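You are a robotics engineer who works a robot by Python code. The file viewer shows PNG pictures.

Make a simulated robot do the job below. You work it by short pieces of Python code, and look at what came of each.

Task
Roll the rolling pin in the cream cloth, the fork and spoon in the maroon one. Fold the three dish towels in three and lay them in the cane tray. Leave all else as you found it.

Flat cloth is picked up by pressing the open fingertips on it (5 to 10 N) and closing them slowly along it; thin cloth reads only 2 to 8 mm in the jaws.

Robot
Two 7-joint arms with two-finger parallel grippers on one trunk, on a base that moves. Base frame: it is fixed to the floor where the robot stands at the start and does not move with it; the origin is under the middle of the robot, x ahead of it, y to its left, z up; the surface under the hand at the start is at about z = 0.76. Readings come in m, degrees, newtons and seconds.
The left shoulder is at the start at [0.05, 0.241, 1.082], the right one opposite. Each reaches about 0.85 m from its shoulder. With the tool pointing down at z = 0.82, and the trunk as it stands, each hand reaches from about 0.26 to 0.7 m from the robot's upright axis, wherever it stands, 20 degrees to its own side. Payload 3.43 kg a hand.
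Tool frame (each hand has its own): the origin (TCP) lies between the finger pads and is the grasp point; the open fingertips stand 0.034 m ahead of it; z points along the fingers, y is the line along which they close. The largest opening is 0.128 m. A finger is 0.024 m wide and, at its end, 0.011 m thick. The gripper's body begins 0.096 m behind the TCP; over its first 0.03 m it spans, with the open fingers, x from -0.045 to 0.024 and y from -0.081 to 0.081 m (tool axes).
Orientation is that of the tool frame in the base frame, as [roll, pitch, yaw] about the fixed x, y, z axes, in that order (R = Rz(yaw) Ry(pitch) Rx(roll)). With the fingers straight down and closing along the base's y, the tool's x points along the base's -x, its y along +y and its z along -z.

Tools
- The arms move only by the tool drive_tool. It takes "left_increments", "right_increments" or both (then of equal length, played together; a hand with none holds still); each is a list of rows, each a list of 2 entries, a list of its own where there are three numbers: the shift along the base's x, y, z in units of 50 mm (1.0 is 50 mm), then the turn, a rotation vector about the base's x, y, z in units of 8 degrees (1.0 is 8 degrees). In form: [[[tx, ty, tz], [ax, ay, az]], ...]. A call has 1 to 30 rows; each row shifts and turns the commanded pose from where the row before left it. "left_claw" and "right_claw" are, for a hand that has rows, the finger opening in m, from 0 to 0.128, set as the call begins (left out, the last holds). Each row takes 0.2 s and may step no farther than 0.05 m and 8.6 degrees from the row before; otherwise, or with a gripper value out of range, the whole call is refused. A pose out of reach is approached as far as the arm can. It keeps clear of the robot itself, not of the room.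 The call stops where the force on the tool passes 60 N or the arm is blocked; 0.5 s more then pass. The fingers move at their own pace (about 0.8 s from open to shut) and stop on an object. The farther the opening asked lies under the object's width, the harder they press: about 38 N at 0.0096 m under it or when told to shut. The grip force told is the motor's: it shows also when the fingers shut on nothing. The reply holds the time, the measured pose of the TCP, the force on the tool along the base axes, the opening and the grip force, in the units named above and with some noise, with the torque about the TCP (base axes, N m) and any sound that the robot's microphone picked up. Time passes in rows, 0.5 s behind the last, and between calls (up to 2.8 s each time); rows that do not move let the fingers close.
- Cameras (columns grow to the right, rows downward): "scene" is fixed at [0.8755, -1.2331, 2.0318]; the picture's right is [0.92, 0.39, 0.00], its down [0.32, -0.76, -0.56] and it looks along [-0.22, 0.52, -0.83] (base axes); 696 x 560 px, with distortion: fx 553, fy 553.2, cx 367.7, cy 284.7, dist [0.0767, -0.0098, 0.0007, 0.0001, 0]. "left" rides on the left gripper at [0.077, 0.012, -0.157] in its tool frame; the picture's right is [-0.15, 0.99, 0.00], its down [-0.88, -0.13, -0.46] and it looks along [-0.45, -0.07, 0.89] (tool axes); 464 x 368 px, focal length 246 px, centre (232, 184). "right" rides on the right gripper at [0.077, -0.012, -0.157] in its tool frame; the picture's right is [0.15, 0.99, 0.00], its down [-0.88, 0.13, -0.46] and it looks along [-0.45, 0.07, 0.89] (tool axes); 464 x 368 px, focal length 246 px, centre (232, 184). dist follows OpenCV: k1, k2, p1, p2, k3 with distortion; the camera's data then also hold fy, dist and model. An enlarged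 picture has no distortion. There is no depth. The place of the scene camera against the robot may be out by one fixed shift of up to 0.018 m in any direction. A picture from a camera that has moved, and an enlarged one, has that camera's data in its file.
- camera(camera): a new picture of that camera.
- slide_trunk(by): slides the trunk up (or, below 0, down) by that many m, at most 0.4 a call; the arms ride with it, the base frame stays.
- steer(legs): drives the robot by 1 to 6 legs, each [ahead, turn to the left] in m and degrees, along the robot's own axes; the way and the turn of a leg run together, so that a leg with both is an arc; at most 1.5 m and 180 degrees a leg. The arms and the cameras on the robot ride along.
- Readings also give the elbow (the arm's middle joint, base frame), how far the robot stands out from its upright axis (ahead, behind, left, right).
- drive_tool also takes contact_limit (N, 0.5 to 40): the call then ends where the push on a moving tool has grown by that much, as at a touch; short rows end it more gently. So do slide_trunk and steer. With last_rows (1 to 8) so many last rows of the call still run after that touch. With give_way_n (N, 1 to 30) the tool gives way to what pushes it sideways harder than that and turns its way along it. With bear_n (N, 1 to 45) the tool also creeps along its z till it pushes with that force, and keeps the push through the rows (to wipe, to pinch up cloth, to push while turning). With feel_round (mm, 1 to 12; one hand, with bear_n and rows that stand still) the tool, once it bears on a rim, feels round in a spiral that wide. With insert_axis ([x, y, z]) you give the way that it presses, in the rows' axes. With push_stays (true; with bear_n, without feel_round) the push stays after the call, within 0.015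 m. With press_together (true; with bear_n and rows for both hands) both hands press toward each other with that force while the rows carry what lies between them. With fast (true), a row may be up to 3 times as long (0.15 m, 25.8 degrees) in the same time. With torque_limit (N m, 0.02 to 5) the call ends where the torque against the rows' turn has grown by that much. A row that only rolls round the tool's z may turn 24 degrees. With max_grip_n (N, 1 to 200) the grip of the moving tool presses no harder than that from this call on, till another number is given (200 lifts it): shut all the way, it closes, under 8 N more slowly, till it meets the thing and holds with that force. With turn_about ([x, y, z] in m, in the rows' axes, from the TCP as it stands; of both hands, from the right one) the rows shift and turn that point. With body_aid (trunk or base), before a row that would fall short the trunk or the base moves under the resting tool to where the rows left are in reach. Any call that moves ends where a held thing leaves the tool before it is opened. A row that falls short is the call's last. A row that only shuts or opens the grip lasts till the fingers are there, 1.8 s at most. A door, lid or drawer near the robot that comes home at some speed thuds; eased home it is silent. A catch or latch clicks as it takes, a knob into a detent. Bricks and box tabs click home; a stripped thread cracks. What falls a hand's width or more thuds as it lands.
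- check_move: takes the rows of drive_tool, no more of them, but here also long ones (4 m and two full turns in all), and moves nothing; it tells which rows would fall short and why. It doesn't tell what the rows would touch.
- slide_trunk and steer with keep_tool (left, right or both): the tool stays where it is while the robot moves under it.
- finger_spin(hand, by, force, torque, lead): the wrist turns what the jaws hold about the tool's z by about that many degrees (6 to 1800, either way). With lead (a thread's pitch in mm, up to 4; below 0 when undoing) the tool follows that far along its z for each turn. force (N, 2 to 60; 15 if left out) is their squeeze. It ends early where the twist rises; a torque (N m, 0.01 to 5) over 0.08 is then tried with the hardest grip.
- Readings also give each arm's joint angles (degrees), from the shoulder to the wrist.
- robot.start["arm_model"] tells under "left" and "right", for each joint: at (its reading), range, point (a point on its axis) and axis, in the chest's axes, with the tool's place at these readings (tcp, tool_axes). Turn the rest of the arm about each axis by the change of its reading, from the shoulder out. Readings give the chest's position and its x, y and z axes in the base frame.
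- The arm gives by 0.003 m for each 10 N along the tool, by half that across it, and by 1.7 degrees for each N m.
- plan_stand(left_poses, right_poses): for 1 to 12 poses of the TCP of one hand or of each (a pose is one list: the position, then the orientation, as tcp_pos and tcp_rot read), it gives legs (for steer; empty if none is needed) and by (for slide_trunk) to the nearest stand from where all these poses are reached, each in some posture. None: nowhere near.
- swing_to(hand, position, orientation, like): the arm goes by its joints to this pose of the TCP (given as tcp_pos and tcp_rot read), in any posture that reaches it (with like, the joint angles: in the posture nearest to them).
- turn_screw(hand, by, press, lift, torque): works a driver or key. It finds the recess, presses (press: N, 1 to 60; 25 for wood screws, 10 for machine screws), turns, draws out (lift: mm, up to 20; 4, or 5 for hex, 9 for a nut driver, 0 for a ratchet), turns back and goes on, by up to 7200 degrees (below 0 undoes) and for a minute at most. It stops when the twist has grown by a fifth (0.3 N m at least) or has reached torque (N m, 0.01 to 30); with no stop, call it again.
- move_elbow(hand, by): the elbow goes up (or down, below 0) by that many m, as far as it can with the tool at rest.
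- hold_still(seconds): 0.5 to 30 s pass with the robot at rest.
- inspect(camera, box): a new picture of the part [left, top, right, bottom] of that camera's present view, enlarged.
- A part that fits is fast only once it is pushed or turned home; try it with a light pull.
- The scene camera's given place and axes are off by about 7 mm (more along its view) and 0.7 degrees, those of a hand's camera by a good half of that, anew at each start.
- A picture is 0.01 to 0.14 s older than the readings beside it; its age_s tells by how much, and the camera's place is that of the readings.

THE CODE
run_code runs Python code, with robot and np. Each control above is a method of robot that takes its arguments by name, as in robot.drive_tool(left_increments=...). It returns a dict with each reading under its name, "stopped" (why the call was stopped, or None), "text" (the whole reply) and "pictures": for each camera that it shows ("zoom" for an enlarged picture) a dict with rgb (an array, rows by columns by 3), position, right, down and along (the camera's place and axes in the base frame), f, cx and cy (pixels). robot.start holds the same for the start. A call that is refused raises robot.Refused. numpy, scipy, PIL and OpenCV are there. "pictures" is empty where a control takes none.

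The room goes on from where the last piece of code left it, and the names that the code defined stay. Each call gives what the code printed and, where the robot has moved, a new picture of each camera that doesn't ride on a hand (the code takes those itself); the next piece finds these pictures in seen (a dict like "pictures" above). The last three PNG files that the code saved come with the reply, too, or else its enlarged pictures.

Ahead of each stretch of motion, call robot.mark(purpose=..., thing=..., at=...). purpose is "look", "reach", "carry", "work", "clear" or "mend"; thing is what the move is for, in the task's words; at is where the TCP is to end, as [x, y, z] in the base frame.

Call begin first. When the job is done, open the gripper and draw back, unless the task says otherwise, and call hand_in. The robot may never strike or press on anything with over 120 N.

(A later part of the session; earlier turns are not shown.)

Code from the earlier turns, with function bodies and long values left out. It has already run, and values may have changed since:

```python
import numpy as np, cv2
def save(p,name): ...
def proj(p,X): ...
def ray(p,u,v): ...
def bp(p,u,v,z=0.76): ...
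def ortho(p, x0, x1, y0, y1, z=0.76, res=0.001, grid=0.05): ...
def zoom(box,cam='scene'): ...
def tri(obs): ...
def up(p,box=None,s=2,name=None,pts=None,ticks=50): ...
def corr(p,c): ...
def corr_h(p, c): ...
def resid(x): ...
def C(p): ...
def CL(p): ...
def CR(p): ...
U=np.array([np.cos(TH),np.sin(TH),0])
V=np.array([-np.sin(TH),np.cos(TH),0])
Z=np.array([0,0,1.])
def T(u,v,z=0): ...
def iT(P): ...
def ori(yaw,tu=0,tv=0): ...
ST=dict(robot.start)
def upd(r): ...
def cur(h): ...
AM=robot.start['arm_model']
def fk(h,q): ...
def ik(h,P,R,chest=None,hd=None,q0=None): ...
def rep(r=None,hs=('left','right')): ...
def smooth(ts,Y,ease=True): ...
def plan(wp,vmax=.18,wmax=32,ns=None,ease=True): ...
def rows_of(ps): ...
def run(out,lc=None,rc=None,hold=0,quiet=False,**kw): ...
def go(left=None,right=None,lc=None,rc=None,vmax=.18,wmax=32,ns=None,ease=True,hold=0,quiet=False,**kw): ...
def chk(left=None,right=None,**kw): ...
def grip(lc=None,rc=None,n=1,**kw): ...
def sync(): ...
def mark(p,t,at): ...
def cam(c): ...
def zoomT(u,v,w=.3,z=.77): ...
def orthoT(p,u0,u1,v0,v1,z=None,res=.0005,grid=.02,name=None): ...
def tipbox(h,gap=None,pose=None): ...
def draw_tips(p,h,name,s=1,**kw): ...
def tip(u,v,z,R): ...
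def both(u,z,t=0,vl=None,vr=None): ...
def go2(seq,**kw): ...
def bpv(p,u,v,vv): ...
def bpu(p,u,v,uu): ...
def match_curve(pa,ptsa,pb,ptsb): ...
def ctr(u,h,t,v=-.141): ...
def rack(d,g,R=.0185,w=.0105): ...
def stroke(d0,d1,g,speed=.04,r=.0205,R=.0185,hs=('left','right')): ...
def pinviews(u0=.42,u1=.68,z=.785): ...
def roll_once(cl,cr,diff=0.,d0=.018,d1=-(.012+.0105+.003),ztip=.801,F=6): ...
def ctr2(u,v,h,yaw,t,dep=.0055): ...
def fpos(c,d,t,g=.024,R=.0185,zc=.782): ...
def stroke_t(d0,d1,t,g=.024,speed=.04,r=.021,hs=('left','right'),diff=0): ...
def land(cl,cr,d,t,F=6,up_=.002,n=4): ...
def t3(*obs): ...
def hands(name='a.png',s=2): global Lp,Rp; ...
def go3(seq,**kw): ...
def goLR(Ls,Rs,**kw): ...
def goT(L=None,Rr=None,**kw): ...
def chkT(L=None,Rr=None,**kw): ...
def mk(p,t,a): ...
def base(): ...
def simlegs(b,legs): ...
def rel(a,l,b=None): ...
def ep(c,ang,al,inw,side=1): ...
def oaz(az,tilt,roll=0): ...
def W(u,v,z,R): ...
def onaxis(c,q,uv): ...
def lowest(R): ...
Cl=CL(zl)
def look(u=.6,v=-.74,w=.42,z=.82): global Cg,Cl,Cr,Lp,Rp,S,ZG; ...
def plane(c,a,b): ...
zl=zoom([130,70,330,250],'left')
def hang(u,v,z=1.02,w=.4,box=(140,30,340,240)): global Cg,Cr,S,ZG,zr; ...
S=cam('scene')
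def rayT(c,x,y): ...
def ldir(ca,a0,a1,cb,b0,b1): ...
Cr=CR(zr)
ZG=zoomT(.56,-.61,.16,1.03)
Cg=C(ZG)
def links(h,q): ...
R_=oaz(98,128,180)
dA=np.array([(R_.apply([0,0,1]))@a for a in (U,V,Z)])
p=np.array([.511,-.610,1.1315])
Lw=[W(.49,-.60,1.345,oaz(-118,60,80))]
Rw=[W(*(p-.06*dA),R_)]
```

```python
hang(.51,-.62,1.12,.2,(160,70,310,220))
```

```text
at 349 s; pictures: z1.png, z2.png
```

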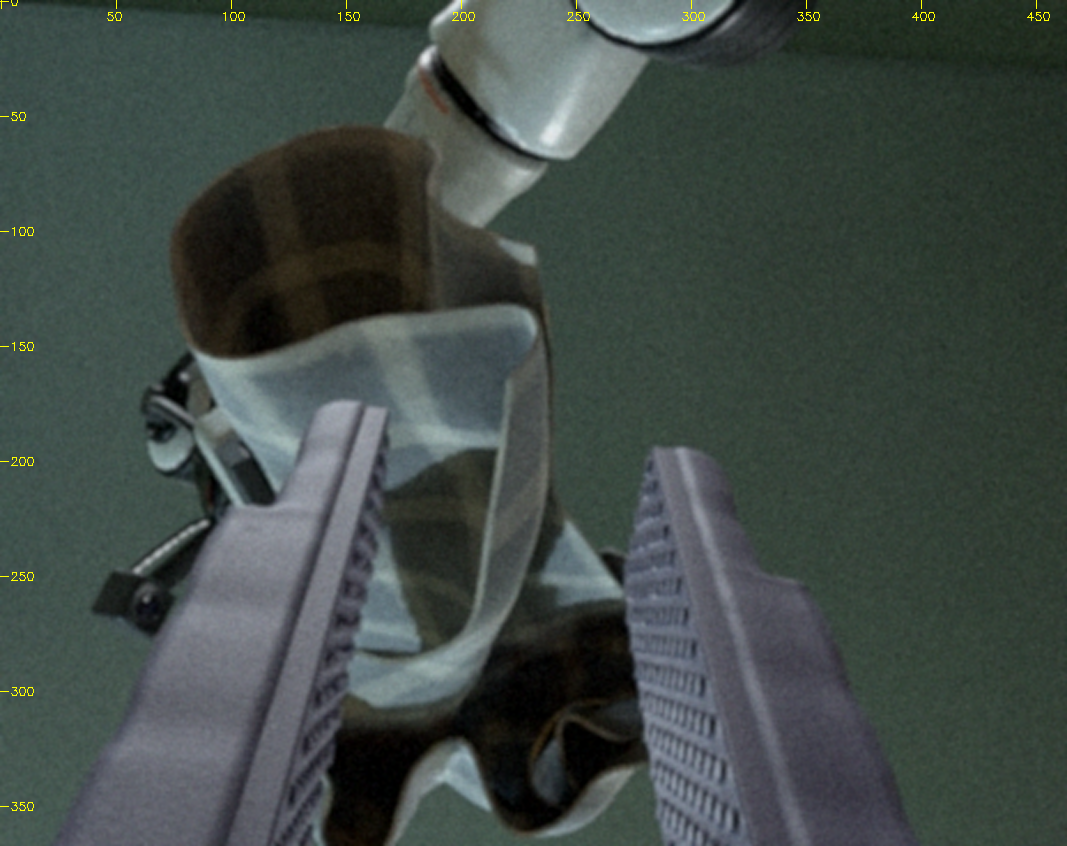

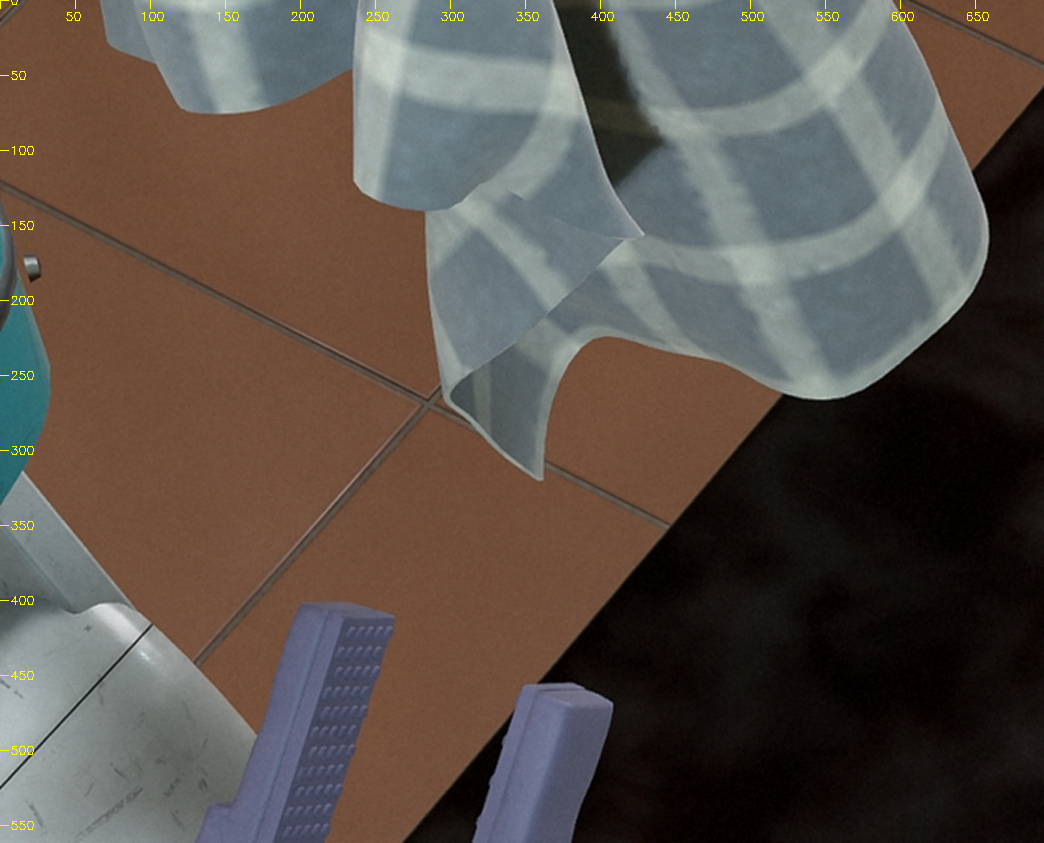

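```python
A,res=t3((Cr,219,165),(Cg,361,320)); print(A,res)
print('tips',t3((Cr,167,177),(Cg,263,412)),t3((Cr,283,194),(Cg,372,456)))
print([ (proj(Cr,T(*(p-.06*dA+np.array([s*.019,s*.0026,0]))))).round() for s in (-1,1)],[ (proj(Cg,T(*(p-.06*dA+np.array([s*.019,s*.0026,0]))))).round() for s in (-1,1)])
```

```text
[ 0.5141 -0.6238  1.1097] 0.0009
tips (array([ 0.5194, -0.6523,  1.0939]), np.float64(0.0174)) (array([ 0.5122, -0.651 ,  1.0711]), np.float64(0.0165))
[array([271., 225.]), array([160., 210.])] [array([251., 410.]), array([364., 452.])]
at 349 s; pictures: none, as the robot has not moved
```

```python
p=np.array([.5125,-.6095,1.1305]); Rw=[W(*p,R_)]
mark('reach','corner of the blue dish towel',Rw[-1][0])
r=go(right=Rw,vmax=.08,quiet=True)
r=grip(None,0,4)
hang(.51,-.62,1.12,.2,(160,70,310,220))
```

```text
right uvz [ 0.5154 -0.636   1.1104] x [-0.09  0.61 -0.79] z [-0.11  0.78  0.61] F [ 2.8  0.1 -0.1] gap 0.0018 gf 37.8 q [25.8, 12.3, -23.1, 105.9, 139.6, -53.8, -72.2]
t 351.2 ["right joints allow a turn about the tool's z of: [260.0, -110.0]"]
at 351 s; pictures: scene, z1.png, z2.png
```

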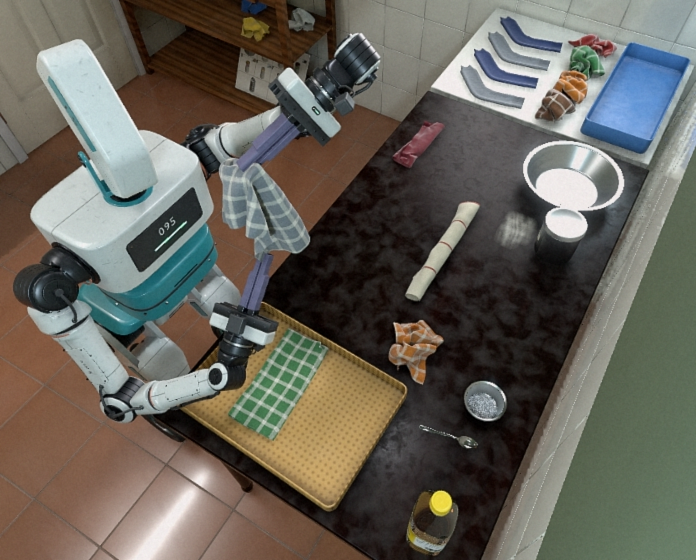

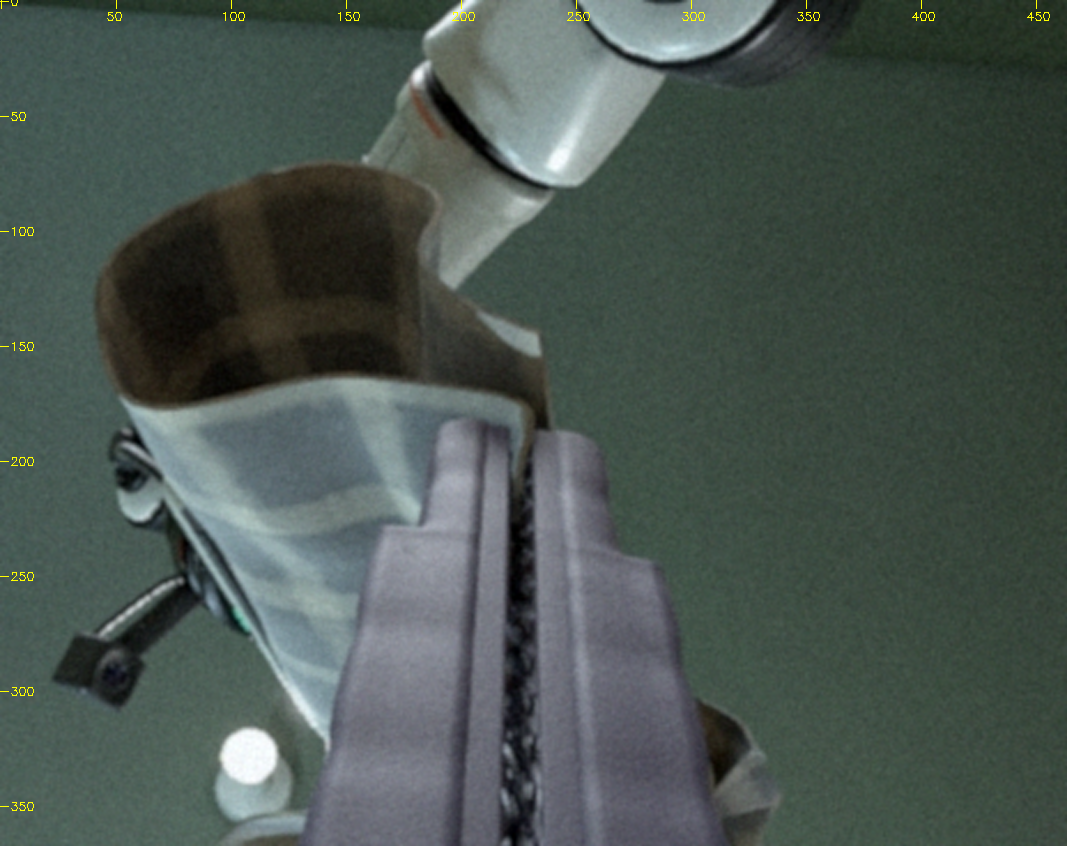

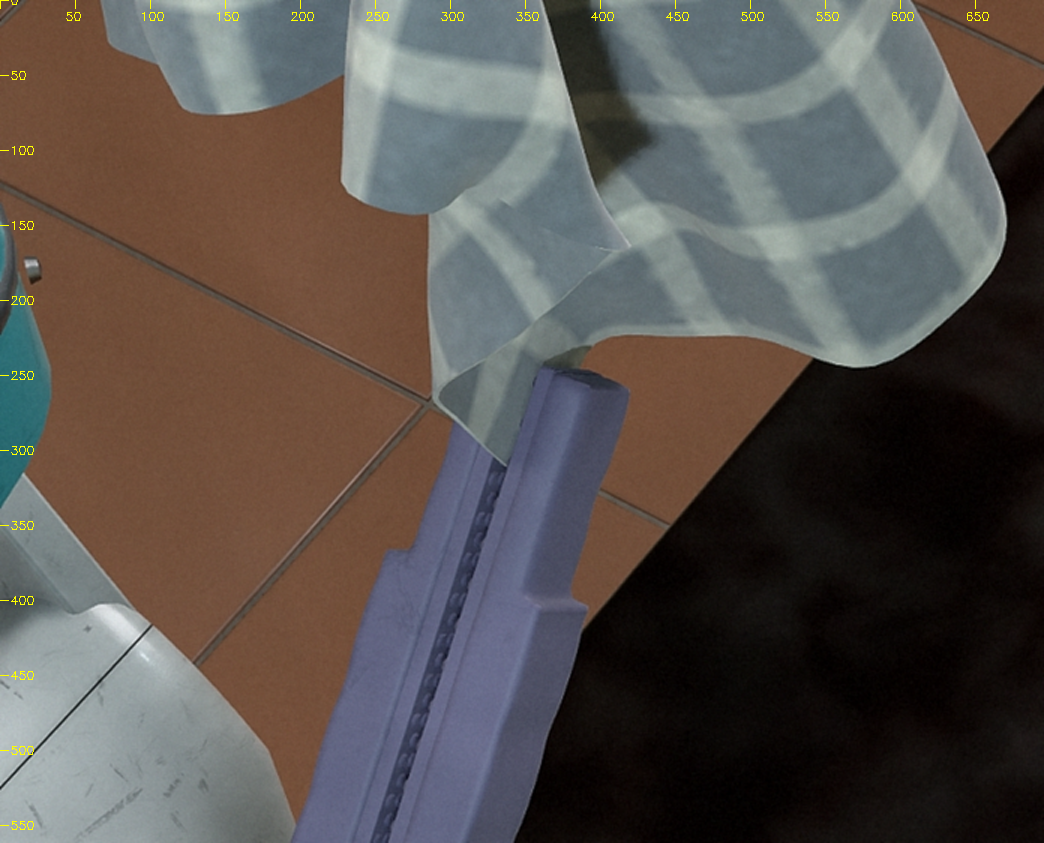

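```python
Rw=[W(.53,-.68,1.18,oaz(90,90,175)),W(.55,-.72,1.235,oaz(75,55,140))]
Lw=[W(.51,-.575,1.27,oaz(-105,63,90)),W(.53,-.56,1.18,oaz(-85,70,115))]
chk(left=Lw,right=Rw,vmax=.15,wmax=36)
Rw2=[W(.55,-.72,1.235,oaz(70,50,70)),W(.55,-.72,1.235,oaz(70,50,0))]
Lw2=[W(.50,-.50,1.13,oaz(-70,76,150)),W(.47,-.52,1.05,oaz(-55,84,180))]
for h,w in (('right',Rw+Rw2),('left',Lw+Lw2)):
    q=None
    for x in w:
        q,e1,e2=ik(h,*x,q0=q); print(h,q,e1,e2)
```

```text
15 rows: every row is in reach
right [ 57.  43. -25. 110. 130. -59. -30.] 0.0 0.0
right [102.  41. -43.  92. 117. -89.  33.] 0.0 0.0
right [112.  43. -55.  91. 120. -87. 107.] 0.0 0.0
right [128.  47. -79.  91. 133. -77. 169.] 0.0 0.0
left [ 109.   39.  -57.   73.  147.  -94. -128.] 0.0 0.0
left [  99.   64.  -64.  105.  145.  -63. -101.] 0.0 0.0
left [ 94.  92. -69. 127. 150. -46. -73.] 0.0 0.0
left [ 155.  116. -144.  141.  123.  -38.  -38.] 37.7 5.6
at 351 s; pictures: scene
```

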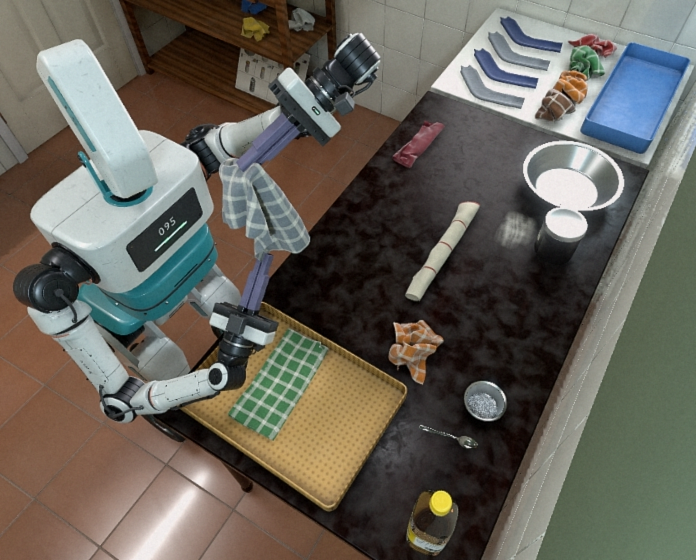

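```python
Rw=[W(.545,-.68,1.18,oaz(90,90,175)),W(.58,-.72,1.235,oaz(75,55,140))]
Lw=[W(.52,-.575,1.27,oaz(-105,63,90)),W(.555,-.56,1.18,oaz(-85,70,115))]
mark('work','blue dish towel: hang it by a corner',Rw[-1][0])
r=go(left=Lw,right=Rw,vmax=.15,wmax=36)
Rw2=[W(.58,-.72,1.235,oaz(75,52,125)),W(.58,-.72,1.235,oaz(75,50,60))]
Lw2=[W(.552,-.55,1.175,oaz(-83,71,120)),W(.53,-.52,1.06,oaz(-65,82,180))]
chk(left=Lw2,right=Rw2,ns=[3,10])
up(cam('scene'),[100,100,450,400],2.5,'s.png')
```

```text
left uvz [ 0.5517 -0.5279  1.1916] x [ 0.89  0.22 -0.4 ] z [ 0.08 -0.94 -0.34] F [ 0.7 -1.3 -0.2] gap 0.0022 gf 37.9 q [96.1, 59.8, -61.9, 99.9, 142.7, -65.4, -102.7]
right uvz [ 0.572  -0.7461  1.2555] x [-0.73 -0.26 -0.63] z [ 0.21  0.79 -0.58] F [ 0.   1.4 -2.9] gap 0.0018 gf 38.3 q [106.1, 41.0, -51.5, 85.5, 119.7, -86.1, 26.8]
t 354.9 ["left joints allow a turn about the tool's z of: [80.0, -290.0]", "right joints allow a turn about the tool's z of: [170.0, -200.0]"]
14 rows: every row is in reach
at 355 s; pictures: scene, s.png
```

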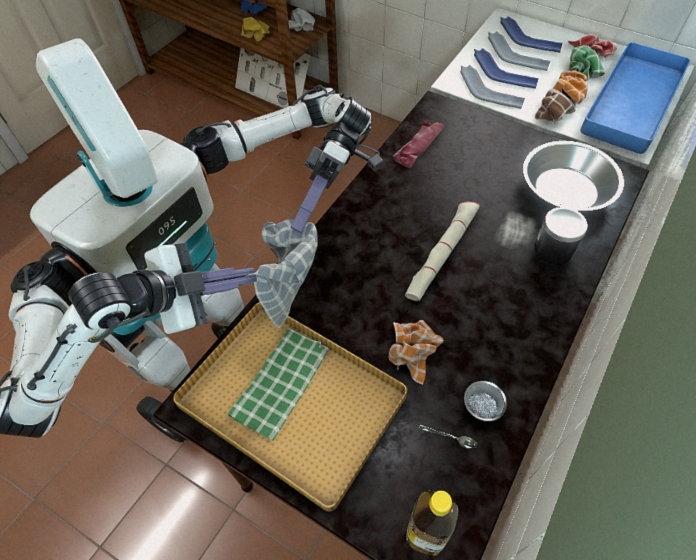

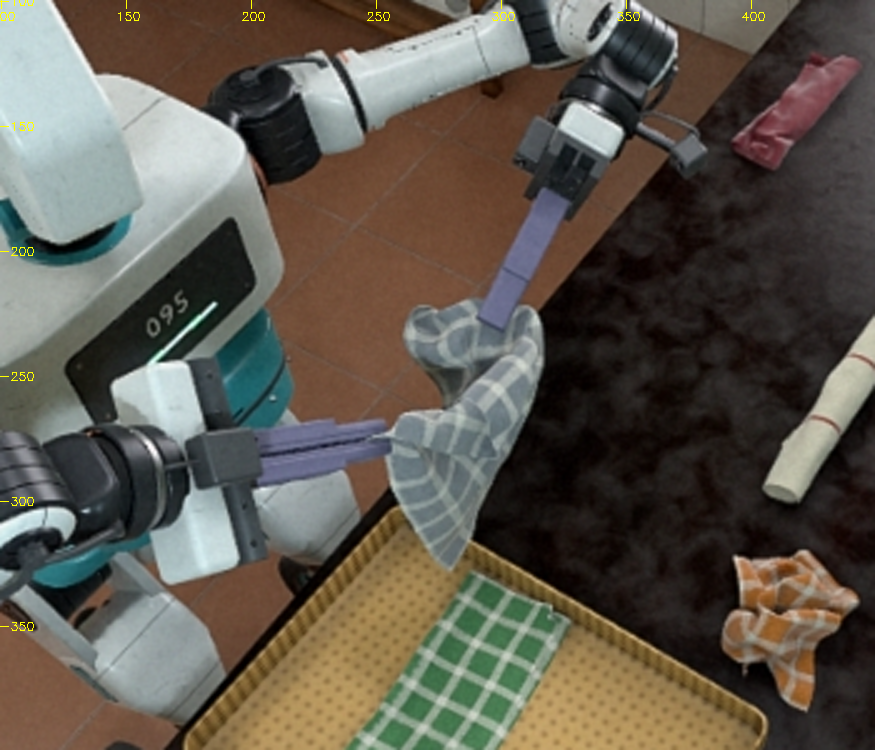

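```python
mark('clear','blue dish towel',Lw2[-1][0])
r=go(left=Lw2,right=Rw2,ns=[3,10],lc=.04)
```

```text
left uvz [ 0.5151 -0.4891  1.0645] x [-0.05  0.12 -0.99] z [ 0.41 -0.9  -0.14] F [ 0.5 -1.1  0.6] gap 0.0403 gf 0.0 q [74.6, 92.0, -71.5, 132.9, 159.9, -25.7, -68.9]
right uvz [ 0.5728 -0.7445  1.2576] x [-0.75  0.53  0.38] z [ 0.2   0.74 -0.64] F [ 1.   0.9 -0.3] gap 0.0018 gf 38.0 q [116.2, 40.7, -64.7, 81.0, 126.0, -86.1, 103.4]
t 358.5 ["left joints allow a turn about the tool's z of: [100.0, -240.0]", "right joints allow a turn about the tool's z of: [90.0, -280.0]"]
at 359 s; pictures: scene
```

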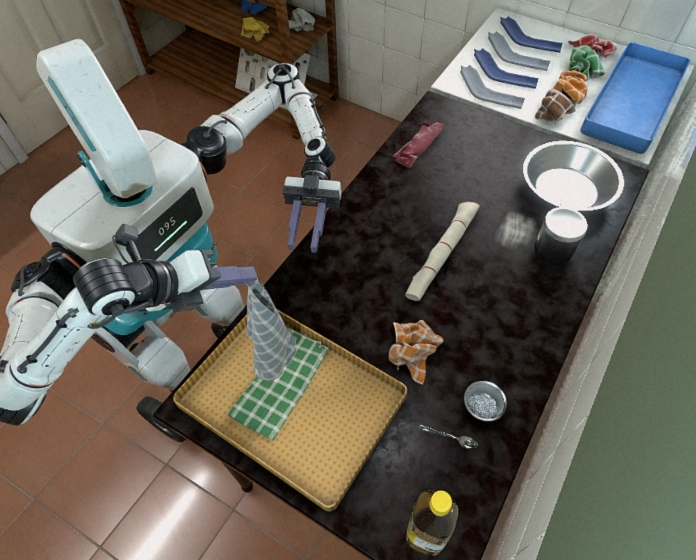

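```python
def hangL(u,v,z=1.02,w=.4,box=(130,30,330,240)):
    global S,ZG,zl,Cg,Cl
    S=cam('scene'); zl=zoom(list(box),'left'); up(zl,None,2.3,'z1.png'); ZG=zoomT(u,v,w,z); up(ZG,None,1.5,'z2.png'); Cg=C(ZG); Cl=CL(zl)
hangL(.58,-.71,1.05,.42,(60,0,400,270))
```

```text
at 360 s; pictures: z1.png, z2.png
```

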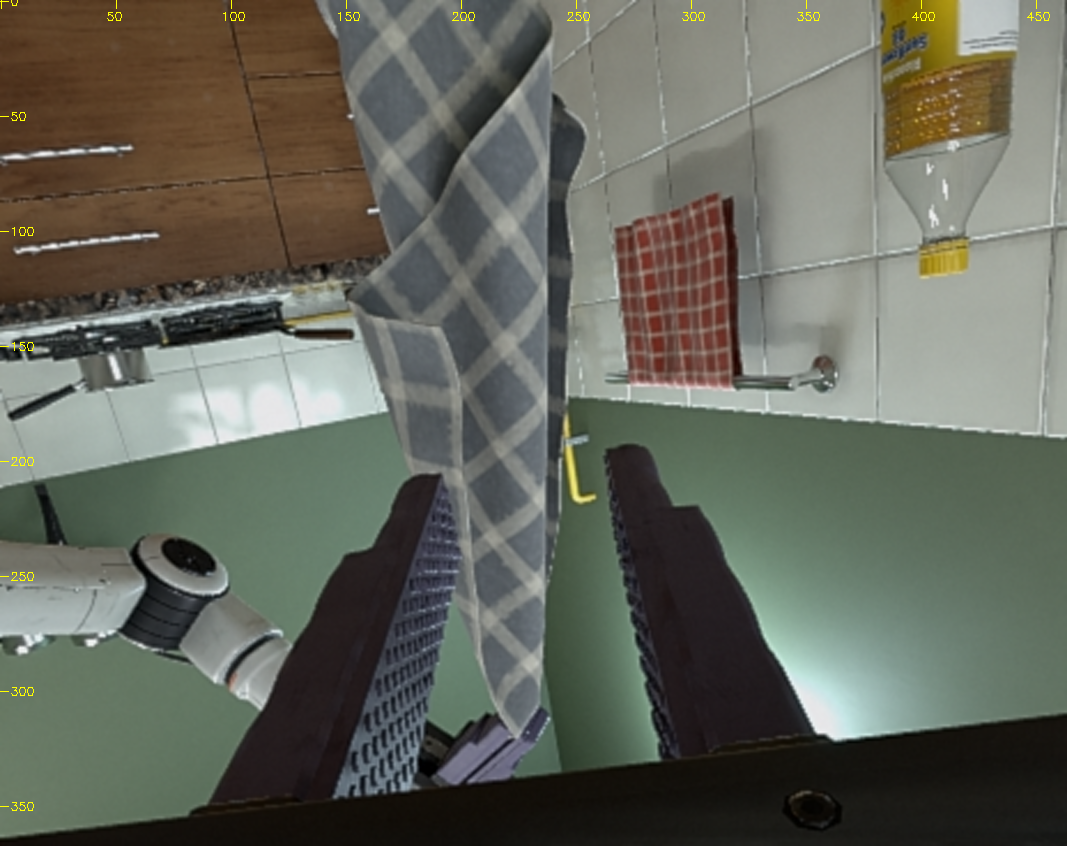

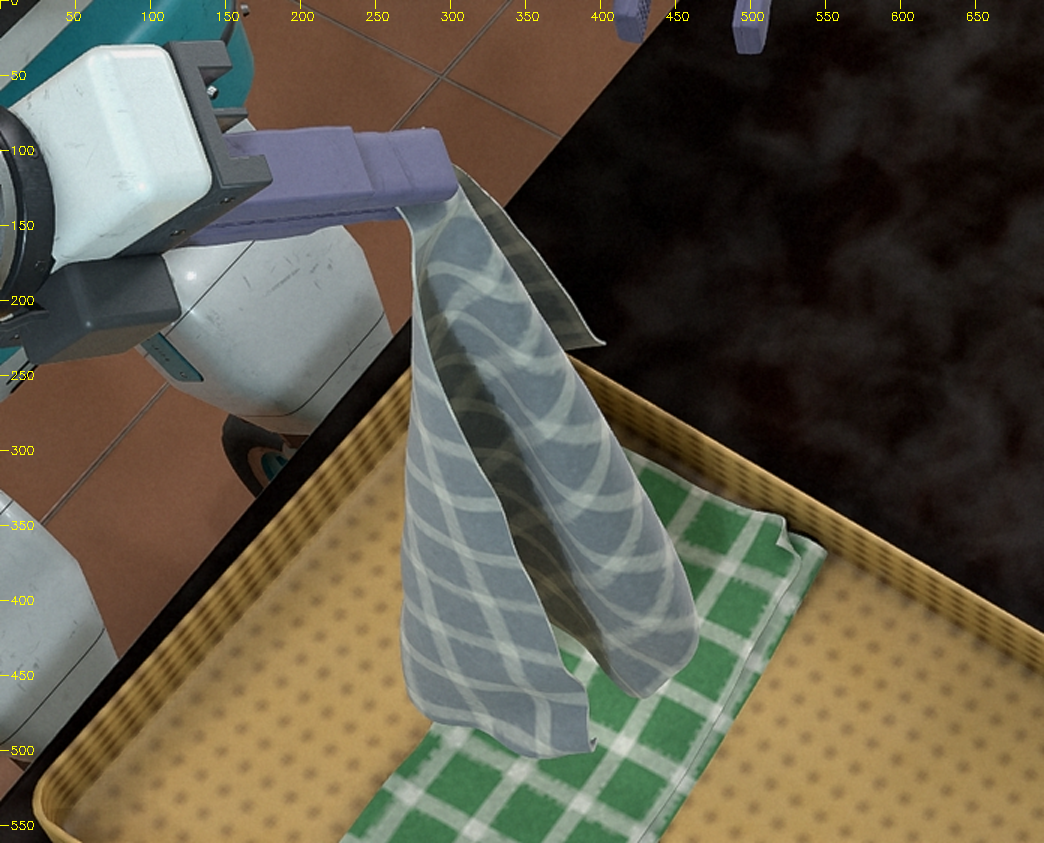

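```python
zl=zoom([150,70,260,170],'left'); up(zl,None,2.2,'z1.png'); Cl=CL(zl)
ZG=zoomT(.57,-.67,.16,1.05); up(ZG,None,1.5,'z2.png'); Cg=C(ZG)
```

```text
at 364 s; pictures: z1.png, z2.png
```

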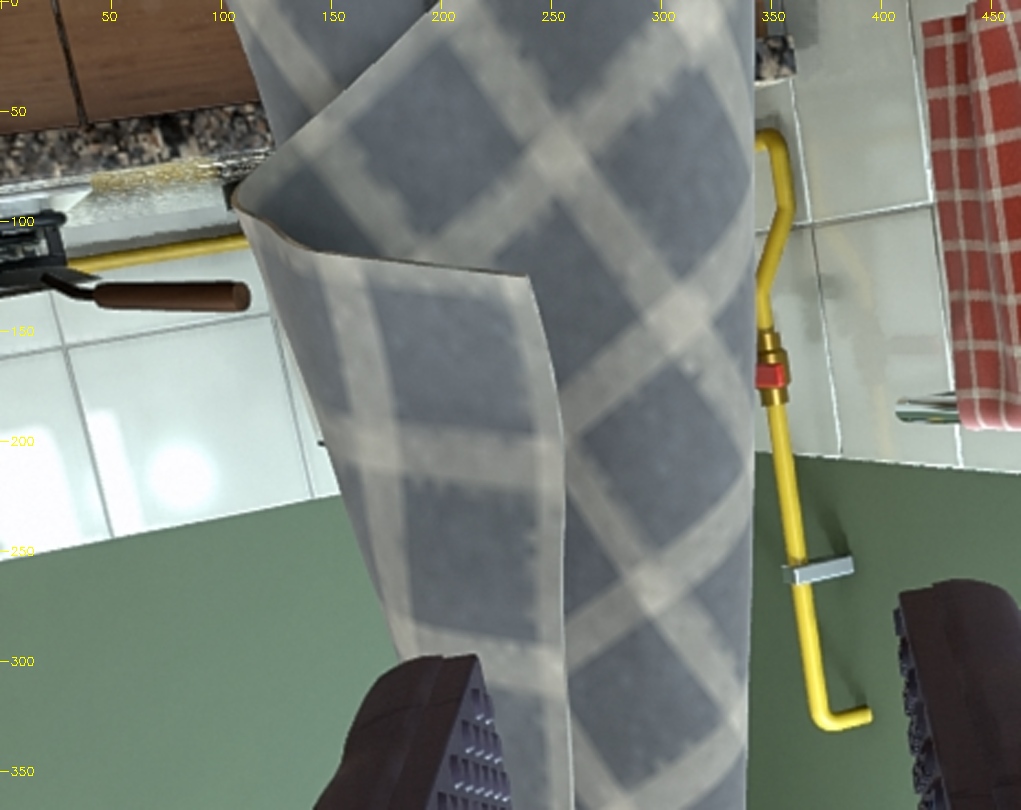

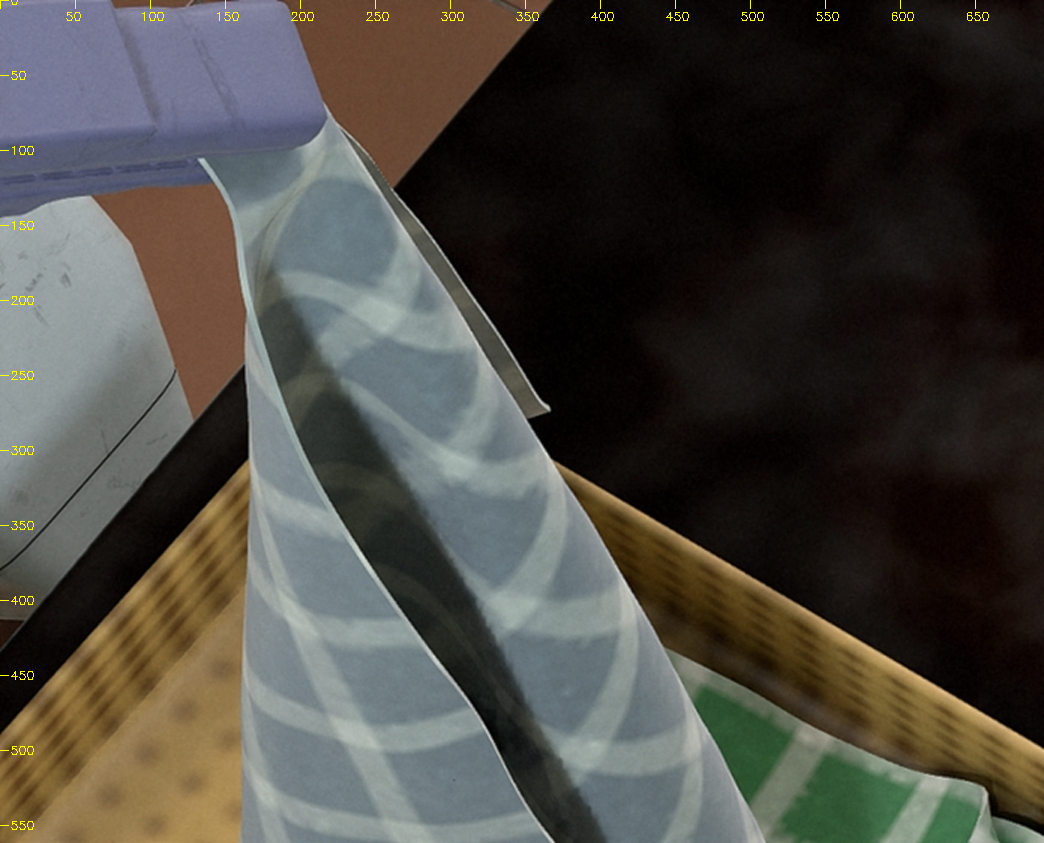

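```python
B,res=t3((Cl,239,125),(Cg,367,273)); print(B,res)
match_curve(Cl,[(250,165),(256,210),(256,260),(257,310),(260,360)],Cg,[(367,273),(340,225),(310,180),(280,140),(255,108),(230,82)])
print(ldir(Cl,(239,125),(200,122),Cg,(367,273),(352,277)))
print(zl['f'],iT(zl['position']))
for q in [(162,118),(140,112),(107,90)]:
    o_=np.array(zl['position']); d=ray(Cl,*q); d/=np.linalg.norm(d)
    print(q,[ (iT(o_+d*t).round(3), round(np.linalg.norm(iT(o_+d*t)-B),3)) for t in (.33,.35,.37,.39)])
```

```text
[ 0.557  -0.6484  1.0149] 0.0026
(250, 165) [ 0.5619 -0.6547  1.0285] 0.0011
(256, 210) [ 0.5639 -0.6594  1.0444] 0.0
(256, 260) [ 0.5609 -0.661   1.0625] 0.0
(257, 310) [ 0.5587 -0.6641  1.0817] 0.0
(260, 360) [ 0.5575 -0.6684  1.1024] 0.0
[-0.7323 -0.6494 -0.2049]
903.5 [ 0.4569 -0.3334  1.01  ]
(162, 118) [(array([ 0.534, -0.654,  1.006]), np.float64(0.025)), (array([ 0.539, -0.674,  1.006]), np.float64(0.033)), (array([ 0.543, -0.693,  1.006]), np.float64(0.048)), (array([ 0.548, -0.713,  1.005]), np.float64(0.066))]
(140, 112) [(array([ 0.527, -0.656,  1.003]), np.float64(0.033)), (array([ 0.532, -0.675,  1.003]), np.float64(0.039)), (array([ 0.536, -0.695,  1.002]), np.float64(0.053)), (array([ 0.54 , -0.714,  1.002]), np.float64(0.069))]
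(107, 90) [(array([ 0.518, -0.657,  0.995]), np.float64(0.045)), (array([ 0.522, -0.677,  0.994]), np.float64(0.05)), (array([ 0.526, -0.697,  0.993]), np.float64(0.062)), (array([ 0.529, -0.716,  0.992]), np.float64(0.077))]
at 364 s; pictures: none, as the robot has not moved
```

```python
def dT(R_): return np.array([(R_.apply([0,0,1]))@a for a in (U,V,Z)])
for az in (-105,-115,-122,-130):
    for tl in (95,105,115):
        R_=oaz(az,tl,180); p=np.array([.543,-.667,1.027])
        a=ik('left',*W(*(p-.06*dT(R_)),R_)); b=ik('left',*W(*p,R_),q0=a[0]); print(az,tl,a,b[0],b[1:],links('left',a[0]))
```

```text
-105 95 (array([ 59.,  45., -58.,  87., 161., -70., -85.]), np.float64(0.0), np.float64(0.0)) [ 59.  41. -60.  92. 158. -61. -83.] (np.float64(0.0), np.float64(0.0)) [array([ 0.373, -0.198,  0.972]), array([ 0.628, -0.354,  1.002])]
-105 105 (array([ 47.,  39., -48.,  84., 161., -73., -88.]), np.float64(0.0), np.float64(0.0)) [ 48.  36. -50.  90. 158. -64. -86.] (np.float64(0.0), np.float64(0.0)) [array([ 0.361, -0.221,  0.921]), array([ 0.626, -0.362,  0.944])]
-105 115 (array([ 38.,  32., -41.,  80., 161., -77., -91.]), np.float64(0.0), np.float64(0.0)) [ 39.  29. -43.  87. 159. -67. -90.] (np.float64(0.0), np.float64(0.0)) [array([ 0.347, -0.252,  0.878]), array([ 0.62 , -0.378,  0.886])]
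-115 95 (array([ 65.,  35., -61.,  70., 161., -86., -85.]), np.float64(0.0), np.float64(0.0)) [ 64.  34. -62.  79. 159. -75. -83.] (np.float64(0.0), np.float64(0.0)) [array([ 0.412, -0.242,  0.979]), array([ 0.683, -0.371,  0.999])]
-115 105 (array([ 55.,  31., -52.,  67., 161., -88., -87.]), np.float64(0.0), np.float64(0.0)) [ 54.  29. -53.  77. 160. -77. -85.] (np.float64(0.0), np.float64(0.0)) [array([ 0.4  , -0.259,  0.935]), array([ 0.679, -0.373,  0.941])]
-115 115 (array([ 47.,  25., -45.,  64., 161., -91., -89.]), np.float64(0.0), np.float64(0.0)) [ 46.  23. -46.  75. 160. -80. -87.] (np.float64(0.0), np.float64(0.0)) [array([ 0.388, -0.287,  0.896]), array([ 0.669, -0.393,  0.886])]
-122 95 (array([ 69.,  27., -63.,  57., 161., -97., -86.]), np.float64(0.0), np.float64(0.0)) [ 67.  28. -64.  69. 160. -86. -84.] (np.float64(0.0), np.float64(0.0)) [array([ 0.437, -0.281,  0.988]), array([ 0.716, -0.392,  0.998])]
-122 105 (array([ 61.,  23., -55.,  54., 161., -99., -87.]), np.float64(0.0), np.float64(0.0)) [ 58.  24. -55.  67. 160. -87. -85.] (np.float64(0.0), np.float64(0.0)) [array([ 0.429, -0.299,  0.95 ]), array([ 0.712, -0.4  ,  0.944])]
-122 115 (array([  53.,   18.,  -47.,   51.,  161., -101.,  -87.]), np.float64(0.0), np.float64(0.0)) [ 50.  19. -47.  65. 160. -89. -85.] (np.float64(0.0), np.float64(0.0)) [array([ 0.416, -0.323,  0.912]), array([ 0.7  , -0.416,  0.885])]
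-130 95 (array([  75.,   16.,  -66.,   36.,  161., -112.,  -89.]), np.float64(0.0), np.float64(0.0)) [ 71.  20. -66.  56. 161. -97. -85.] (np.float64(0.0), np.float64(0.0)) [array([ 0.463, -0.338,  1.011]), array([ 0.755, -0.411,  1.   ])]
-130 105 (array([  67.,   14.,  -58.,   36.,  161., -112.,  -88.]), np.float64(3.2), np.float64(0.6)) [ 63.  17. -57.  54. 161. -99. -85.] (np.float64(0.0), np.float64(0.0)) [array([ 0.453, -0.347,  0.972]), array([ 0.743, -0.42 ,  0.941])]
-130 115 (array([  60.,   11.,  -50.,   37.,  161., -112.,  -86.]), np.float64(5.7), np.float64(1.1)) [  56.   13.  -50.   53.  161. -100.  -84.] (np.float64(0.0), np.float64(0.0)) [array([ 0.441, -0.361,  0.939]), array([ 0.728, -0.439,  0.895])]
at 364 s; pictures: none, as the robot has not moved
```

```python
R_=oaz(-123,105,180); p=np.array([.542,-.666,1.027]); dB=dT(R_)
Lw=[W(*(p-.06*dB),R_)]
chk(left=Lw)
mark('reach','second corner of the blue dish towel',Lw[-1][0])
r=go(left=Lw,lc=.032)
hangL(.56,-.66,1.04,.2,(160,60,310,210))
```

```text
11 rows: every row is in reach
left uvz [ 0.5904 -0.59    1.0027] x [-0.14 -0.22 -0.97] z [-0.53 -0.81  0.26] F [ 1.  -0.4 -1.2] gap 0.0324 gf 0.0 q [55.4, 17.1, -36.9, 52.5, 146.5, -104.2, -79.4]
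t 369.7 ["left joints allow a turn about the tool's z of: [100.0, -260.0]"]
at 370 s; pictures: scene, z1.png, z2.png
```

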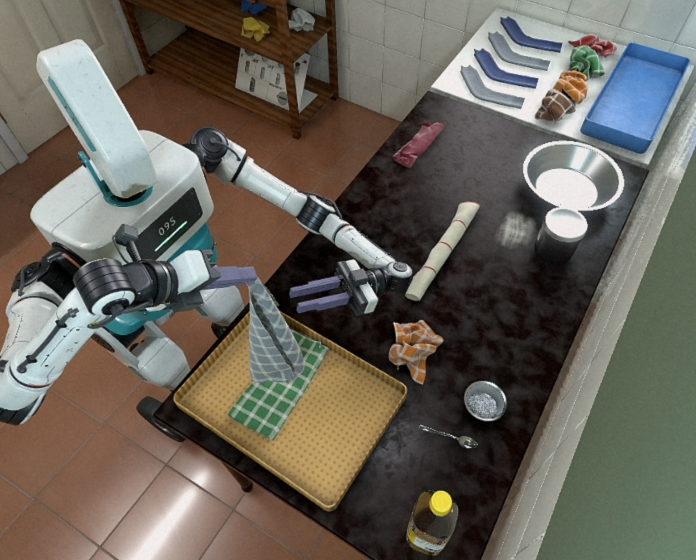

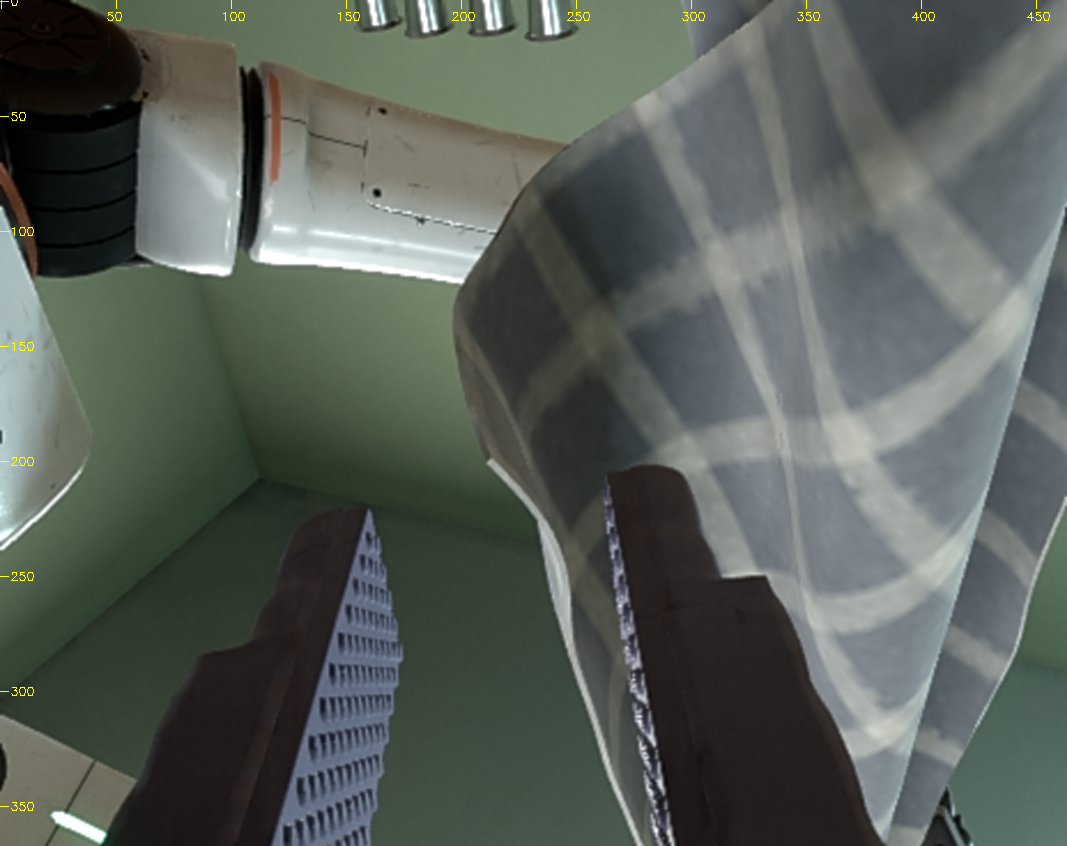

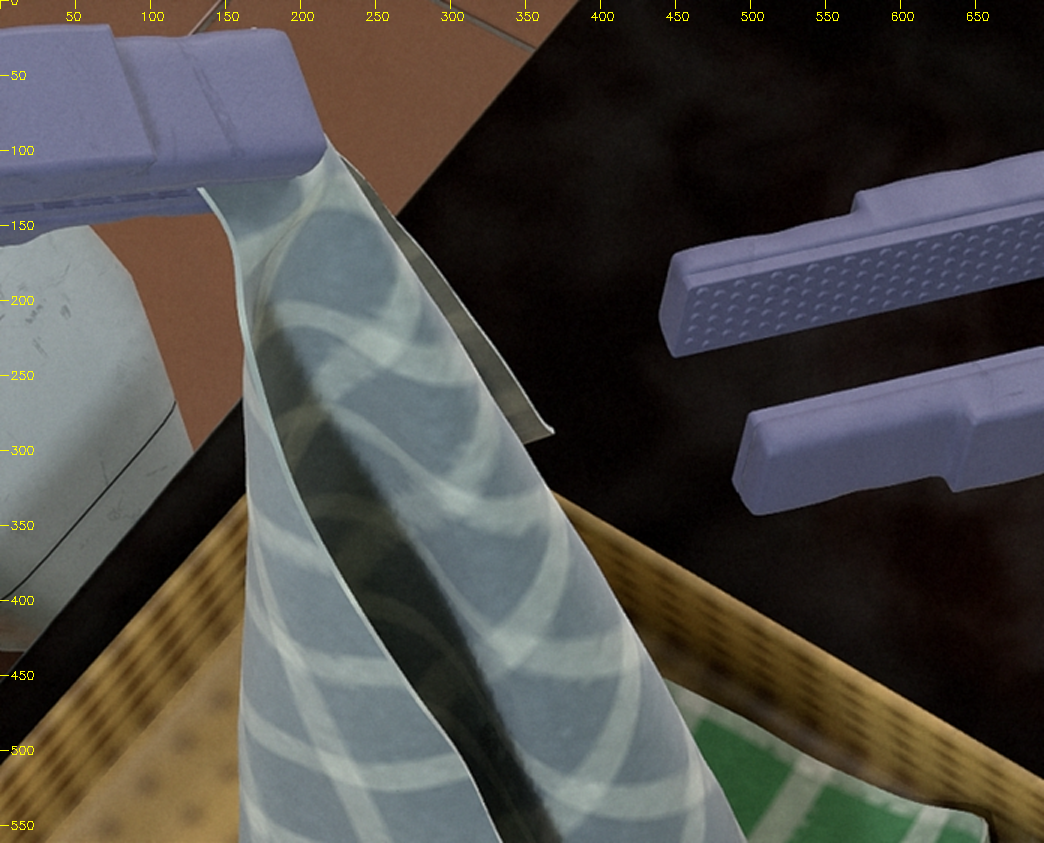

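```python
B,res=t3((Cl,211,200),(Cg,370,288)); print(B,res)
match_curve(Cl,[(234,225),(245,275),(262,330)],Cg,[(370,288),(342,238),(310,190),(280,150),(255,122),(230,100)])
for q in [(200,150),(205,180)]:
    o_=np.array(zl['position']); d=ray(Cl,*q); d/=np.linalg.norm(d)
    print(q,[ (iT(o_+d*t).round(3), round(np.linalg.norm(iT(o_+d*t)-B),3)) for t in (.26,.27,.28,.29)])
print(np.linalg.norm(T(*B)-zl['position']))
```

```text
[ 0.5523 -0.6448  1.013 ] 0.001
(234, 225) [ 0.5561 -0.6503  1.0284] 0.0
(245, 275) [ 0.5543 -0.6549  1.0587] 0.0
(262, 330) [ 0.5525 -0.6643  1.1027] 0.0
(200, 150) [(array([ 0.531, -0.669,  1.007]), np.float64(0.033)), (array([ 0.526, -0.676,  1.012]), np.float64(0.041)), (array([ 0.52 , -0.683,  1.017]), np.float64(0.05)), (array([ 0.515, -0.69 ,  1.021]), np.float64(0.06))]
(205, 180) [(array([ 0.535, -0.664,  1.018]), np.float64(0.027)), (array([ 0.529, -0.671,  1.023]), np.float64(0.037)), (array([ 0.524, -0.678,  1.028]), np.float64(0.046)), (array([ 0.519, -0.685,  1.033]), np.float64(0.056))]
0.23469974320552073
at 370 s; pictures: none, as the robot has not moved
```

```python
p=np.array([.540,-.6655,1.0265]); Lw=[W(*p,R_)]
mark('reach','second corner of the blue dish towel',Lw[-1][0])
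r=go(left=Lw,vmax=.08,quiet=True)
r=grip(0,None,4)
hangL(.56,-.66,1.04,.2,(160,60,310,210))
```

```text
left uvz [ 0.5572 -0.6378  1.0183] x [-0.14 -0.22 -0.97] z [-0.53 -0.81  0.26] F [ 1.7  0.3 -1.5] gap 0.0018 gf 37.6 q [50.5, 16.4, -36.6, 67.2, 144.7, -93.2, -75.1]
t 372.4 ["left joints allow a turn about the tool's z of: [110.0, -260.0]"]
at 372 s; pictures: scene, z1.png, z2.png
```

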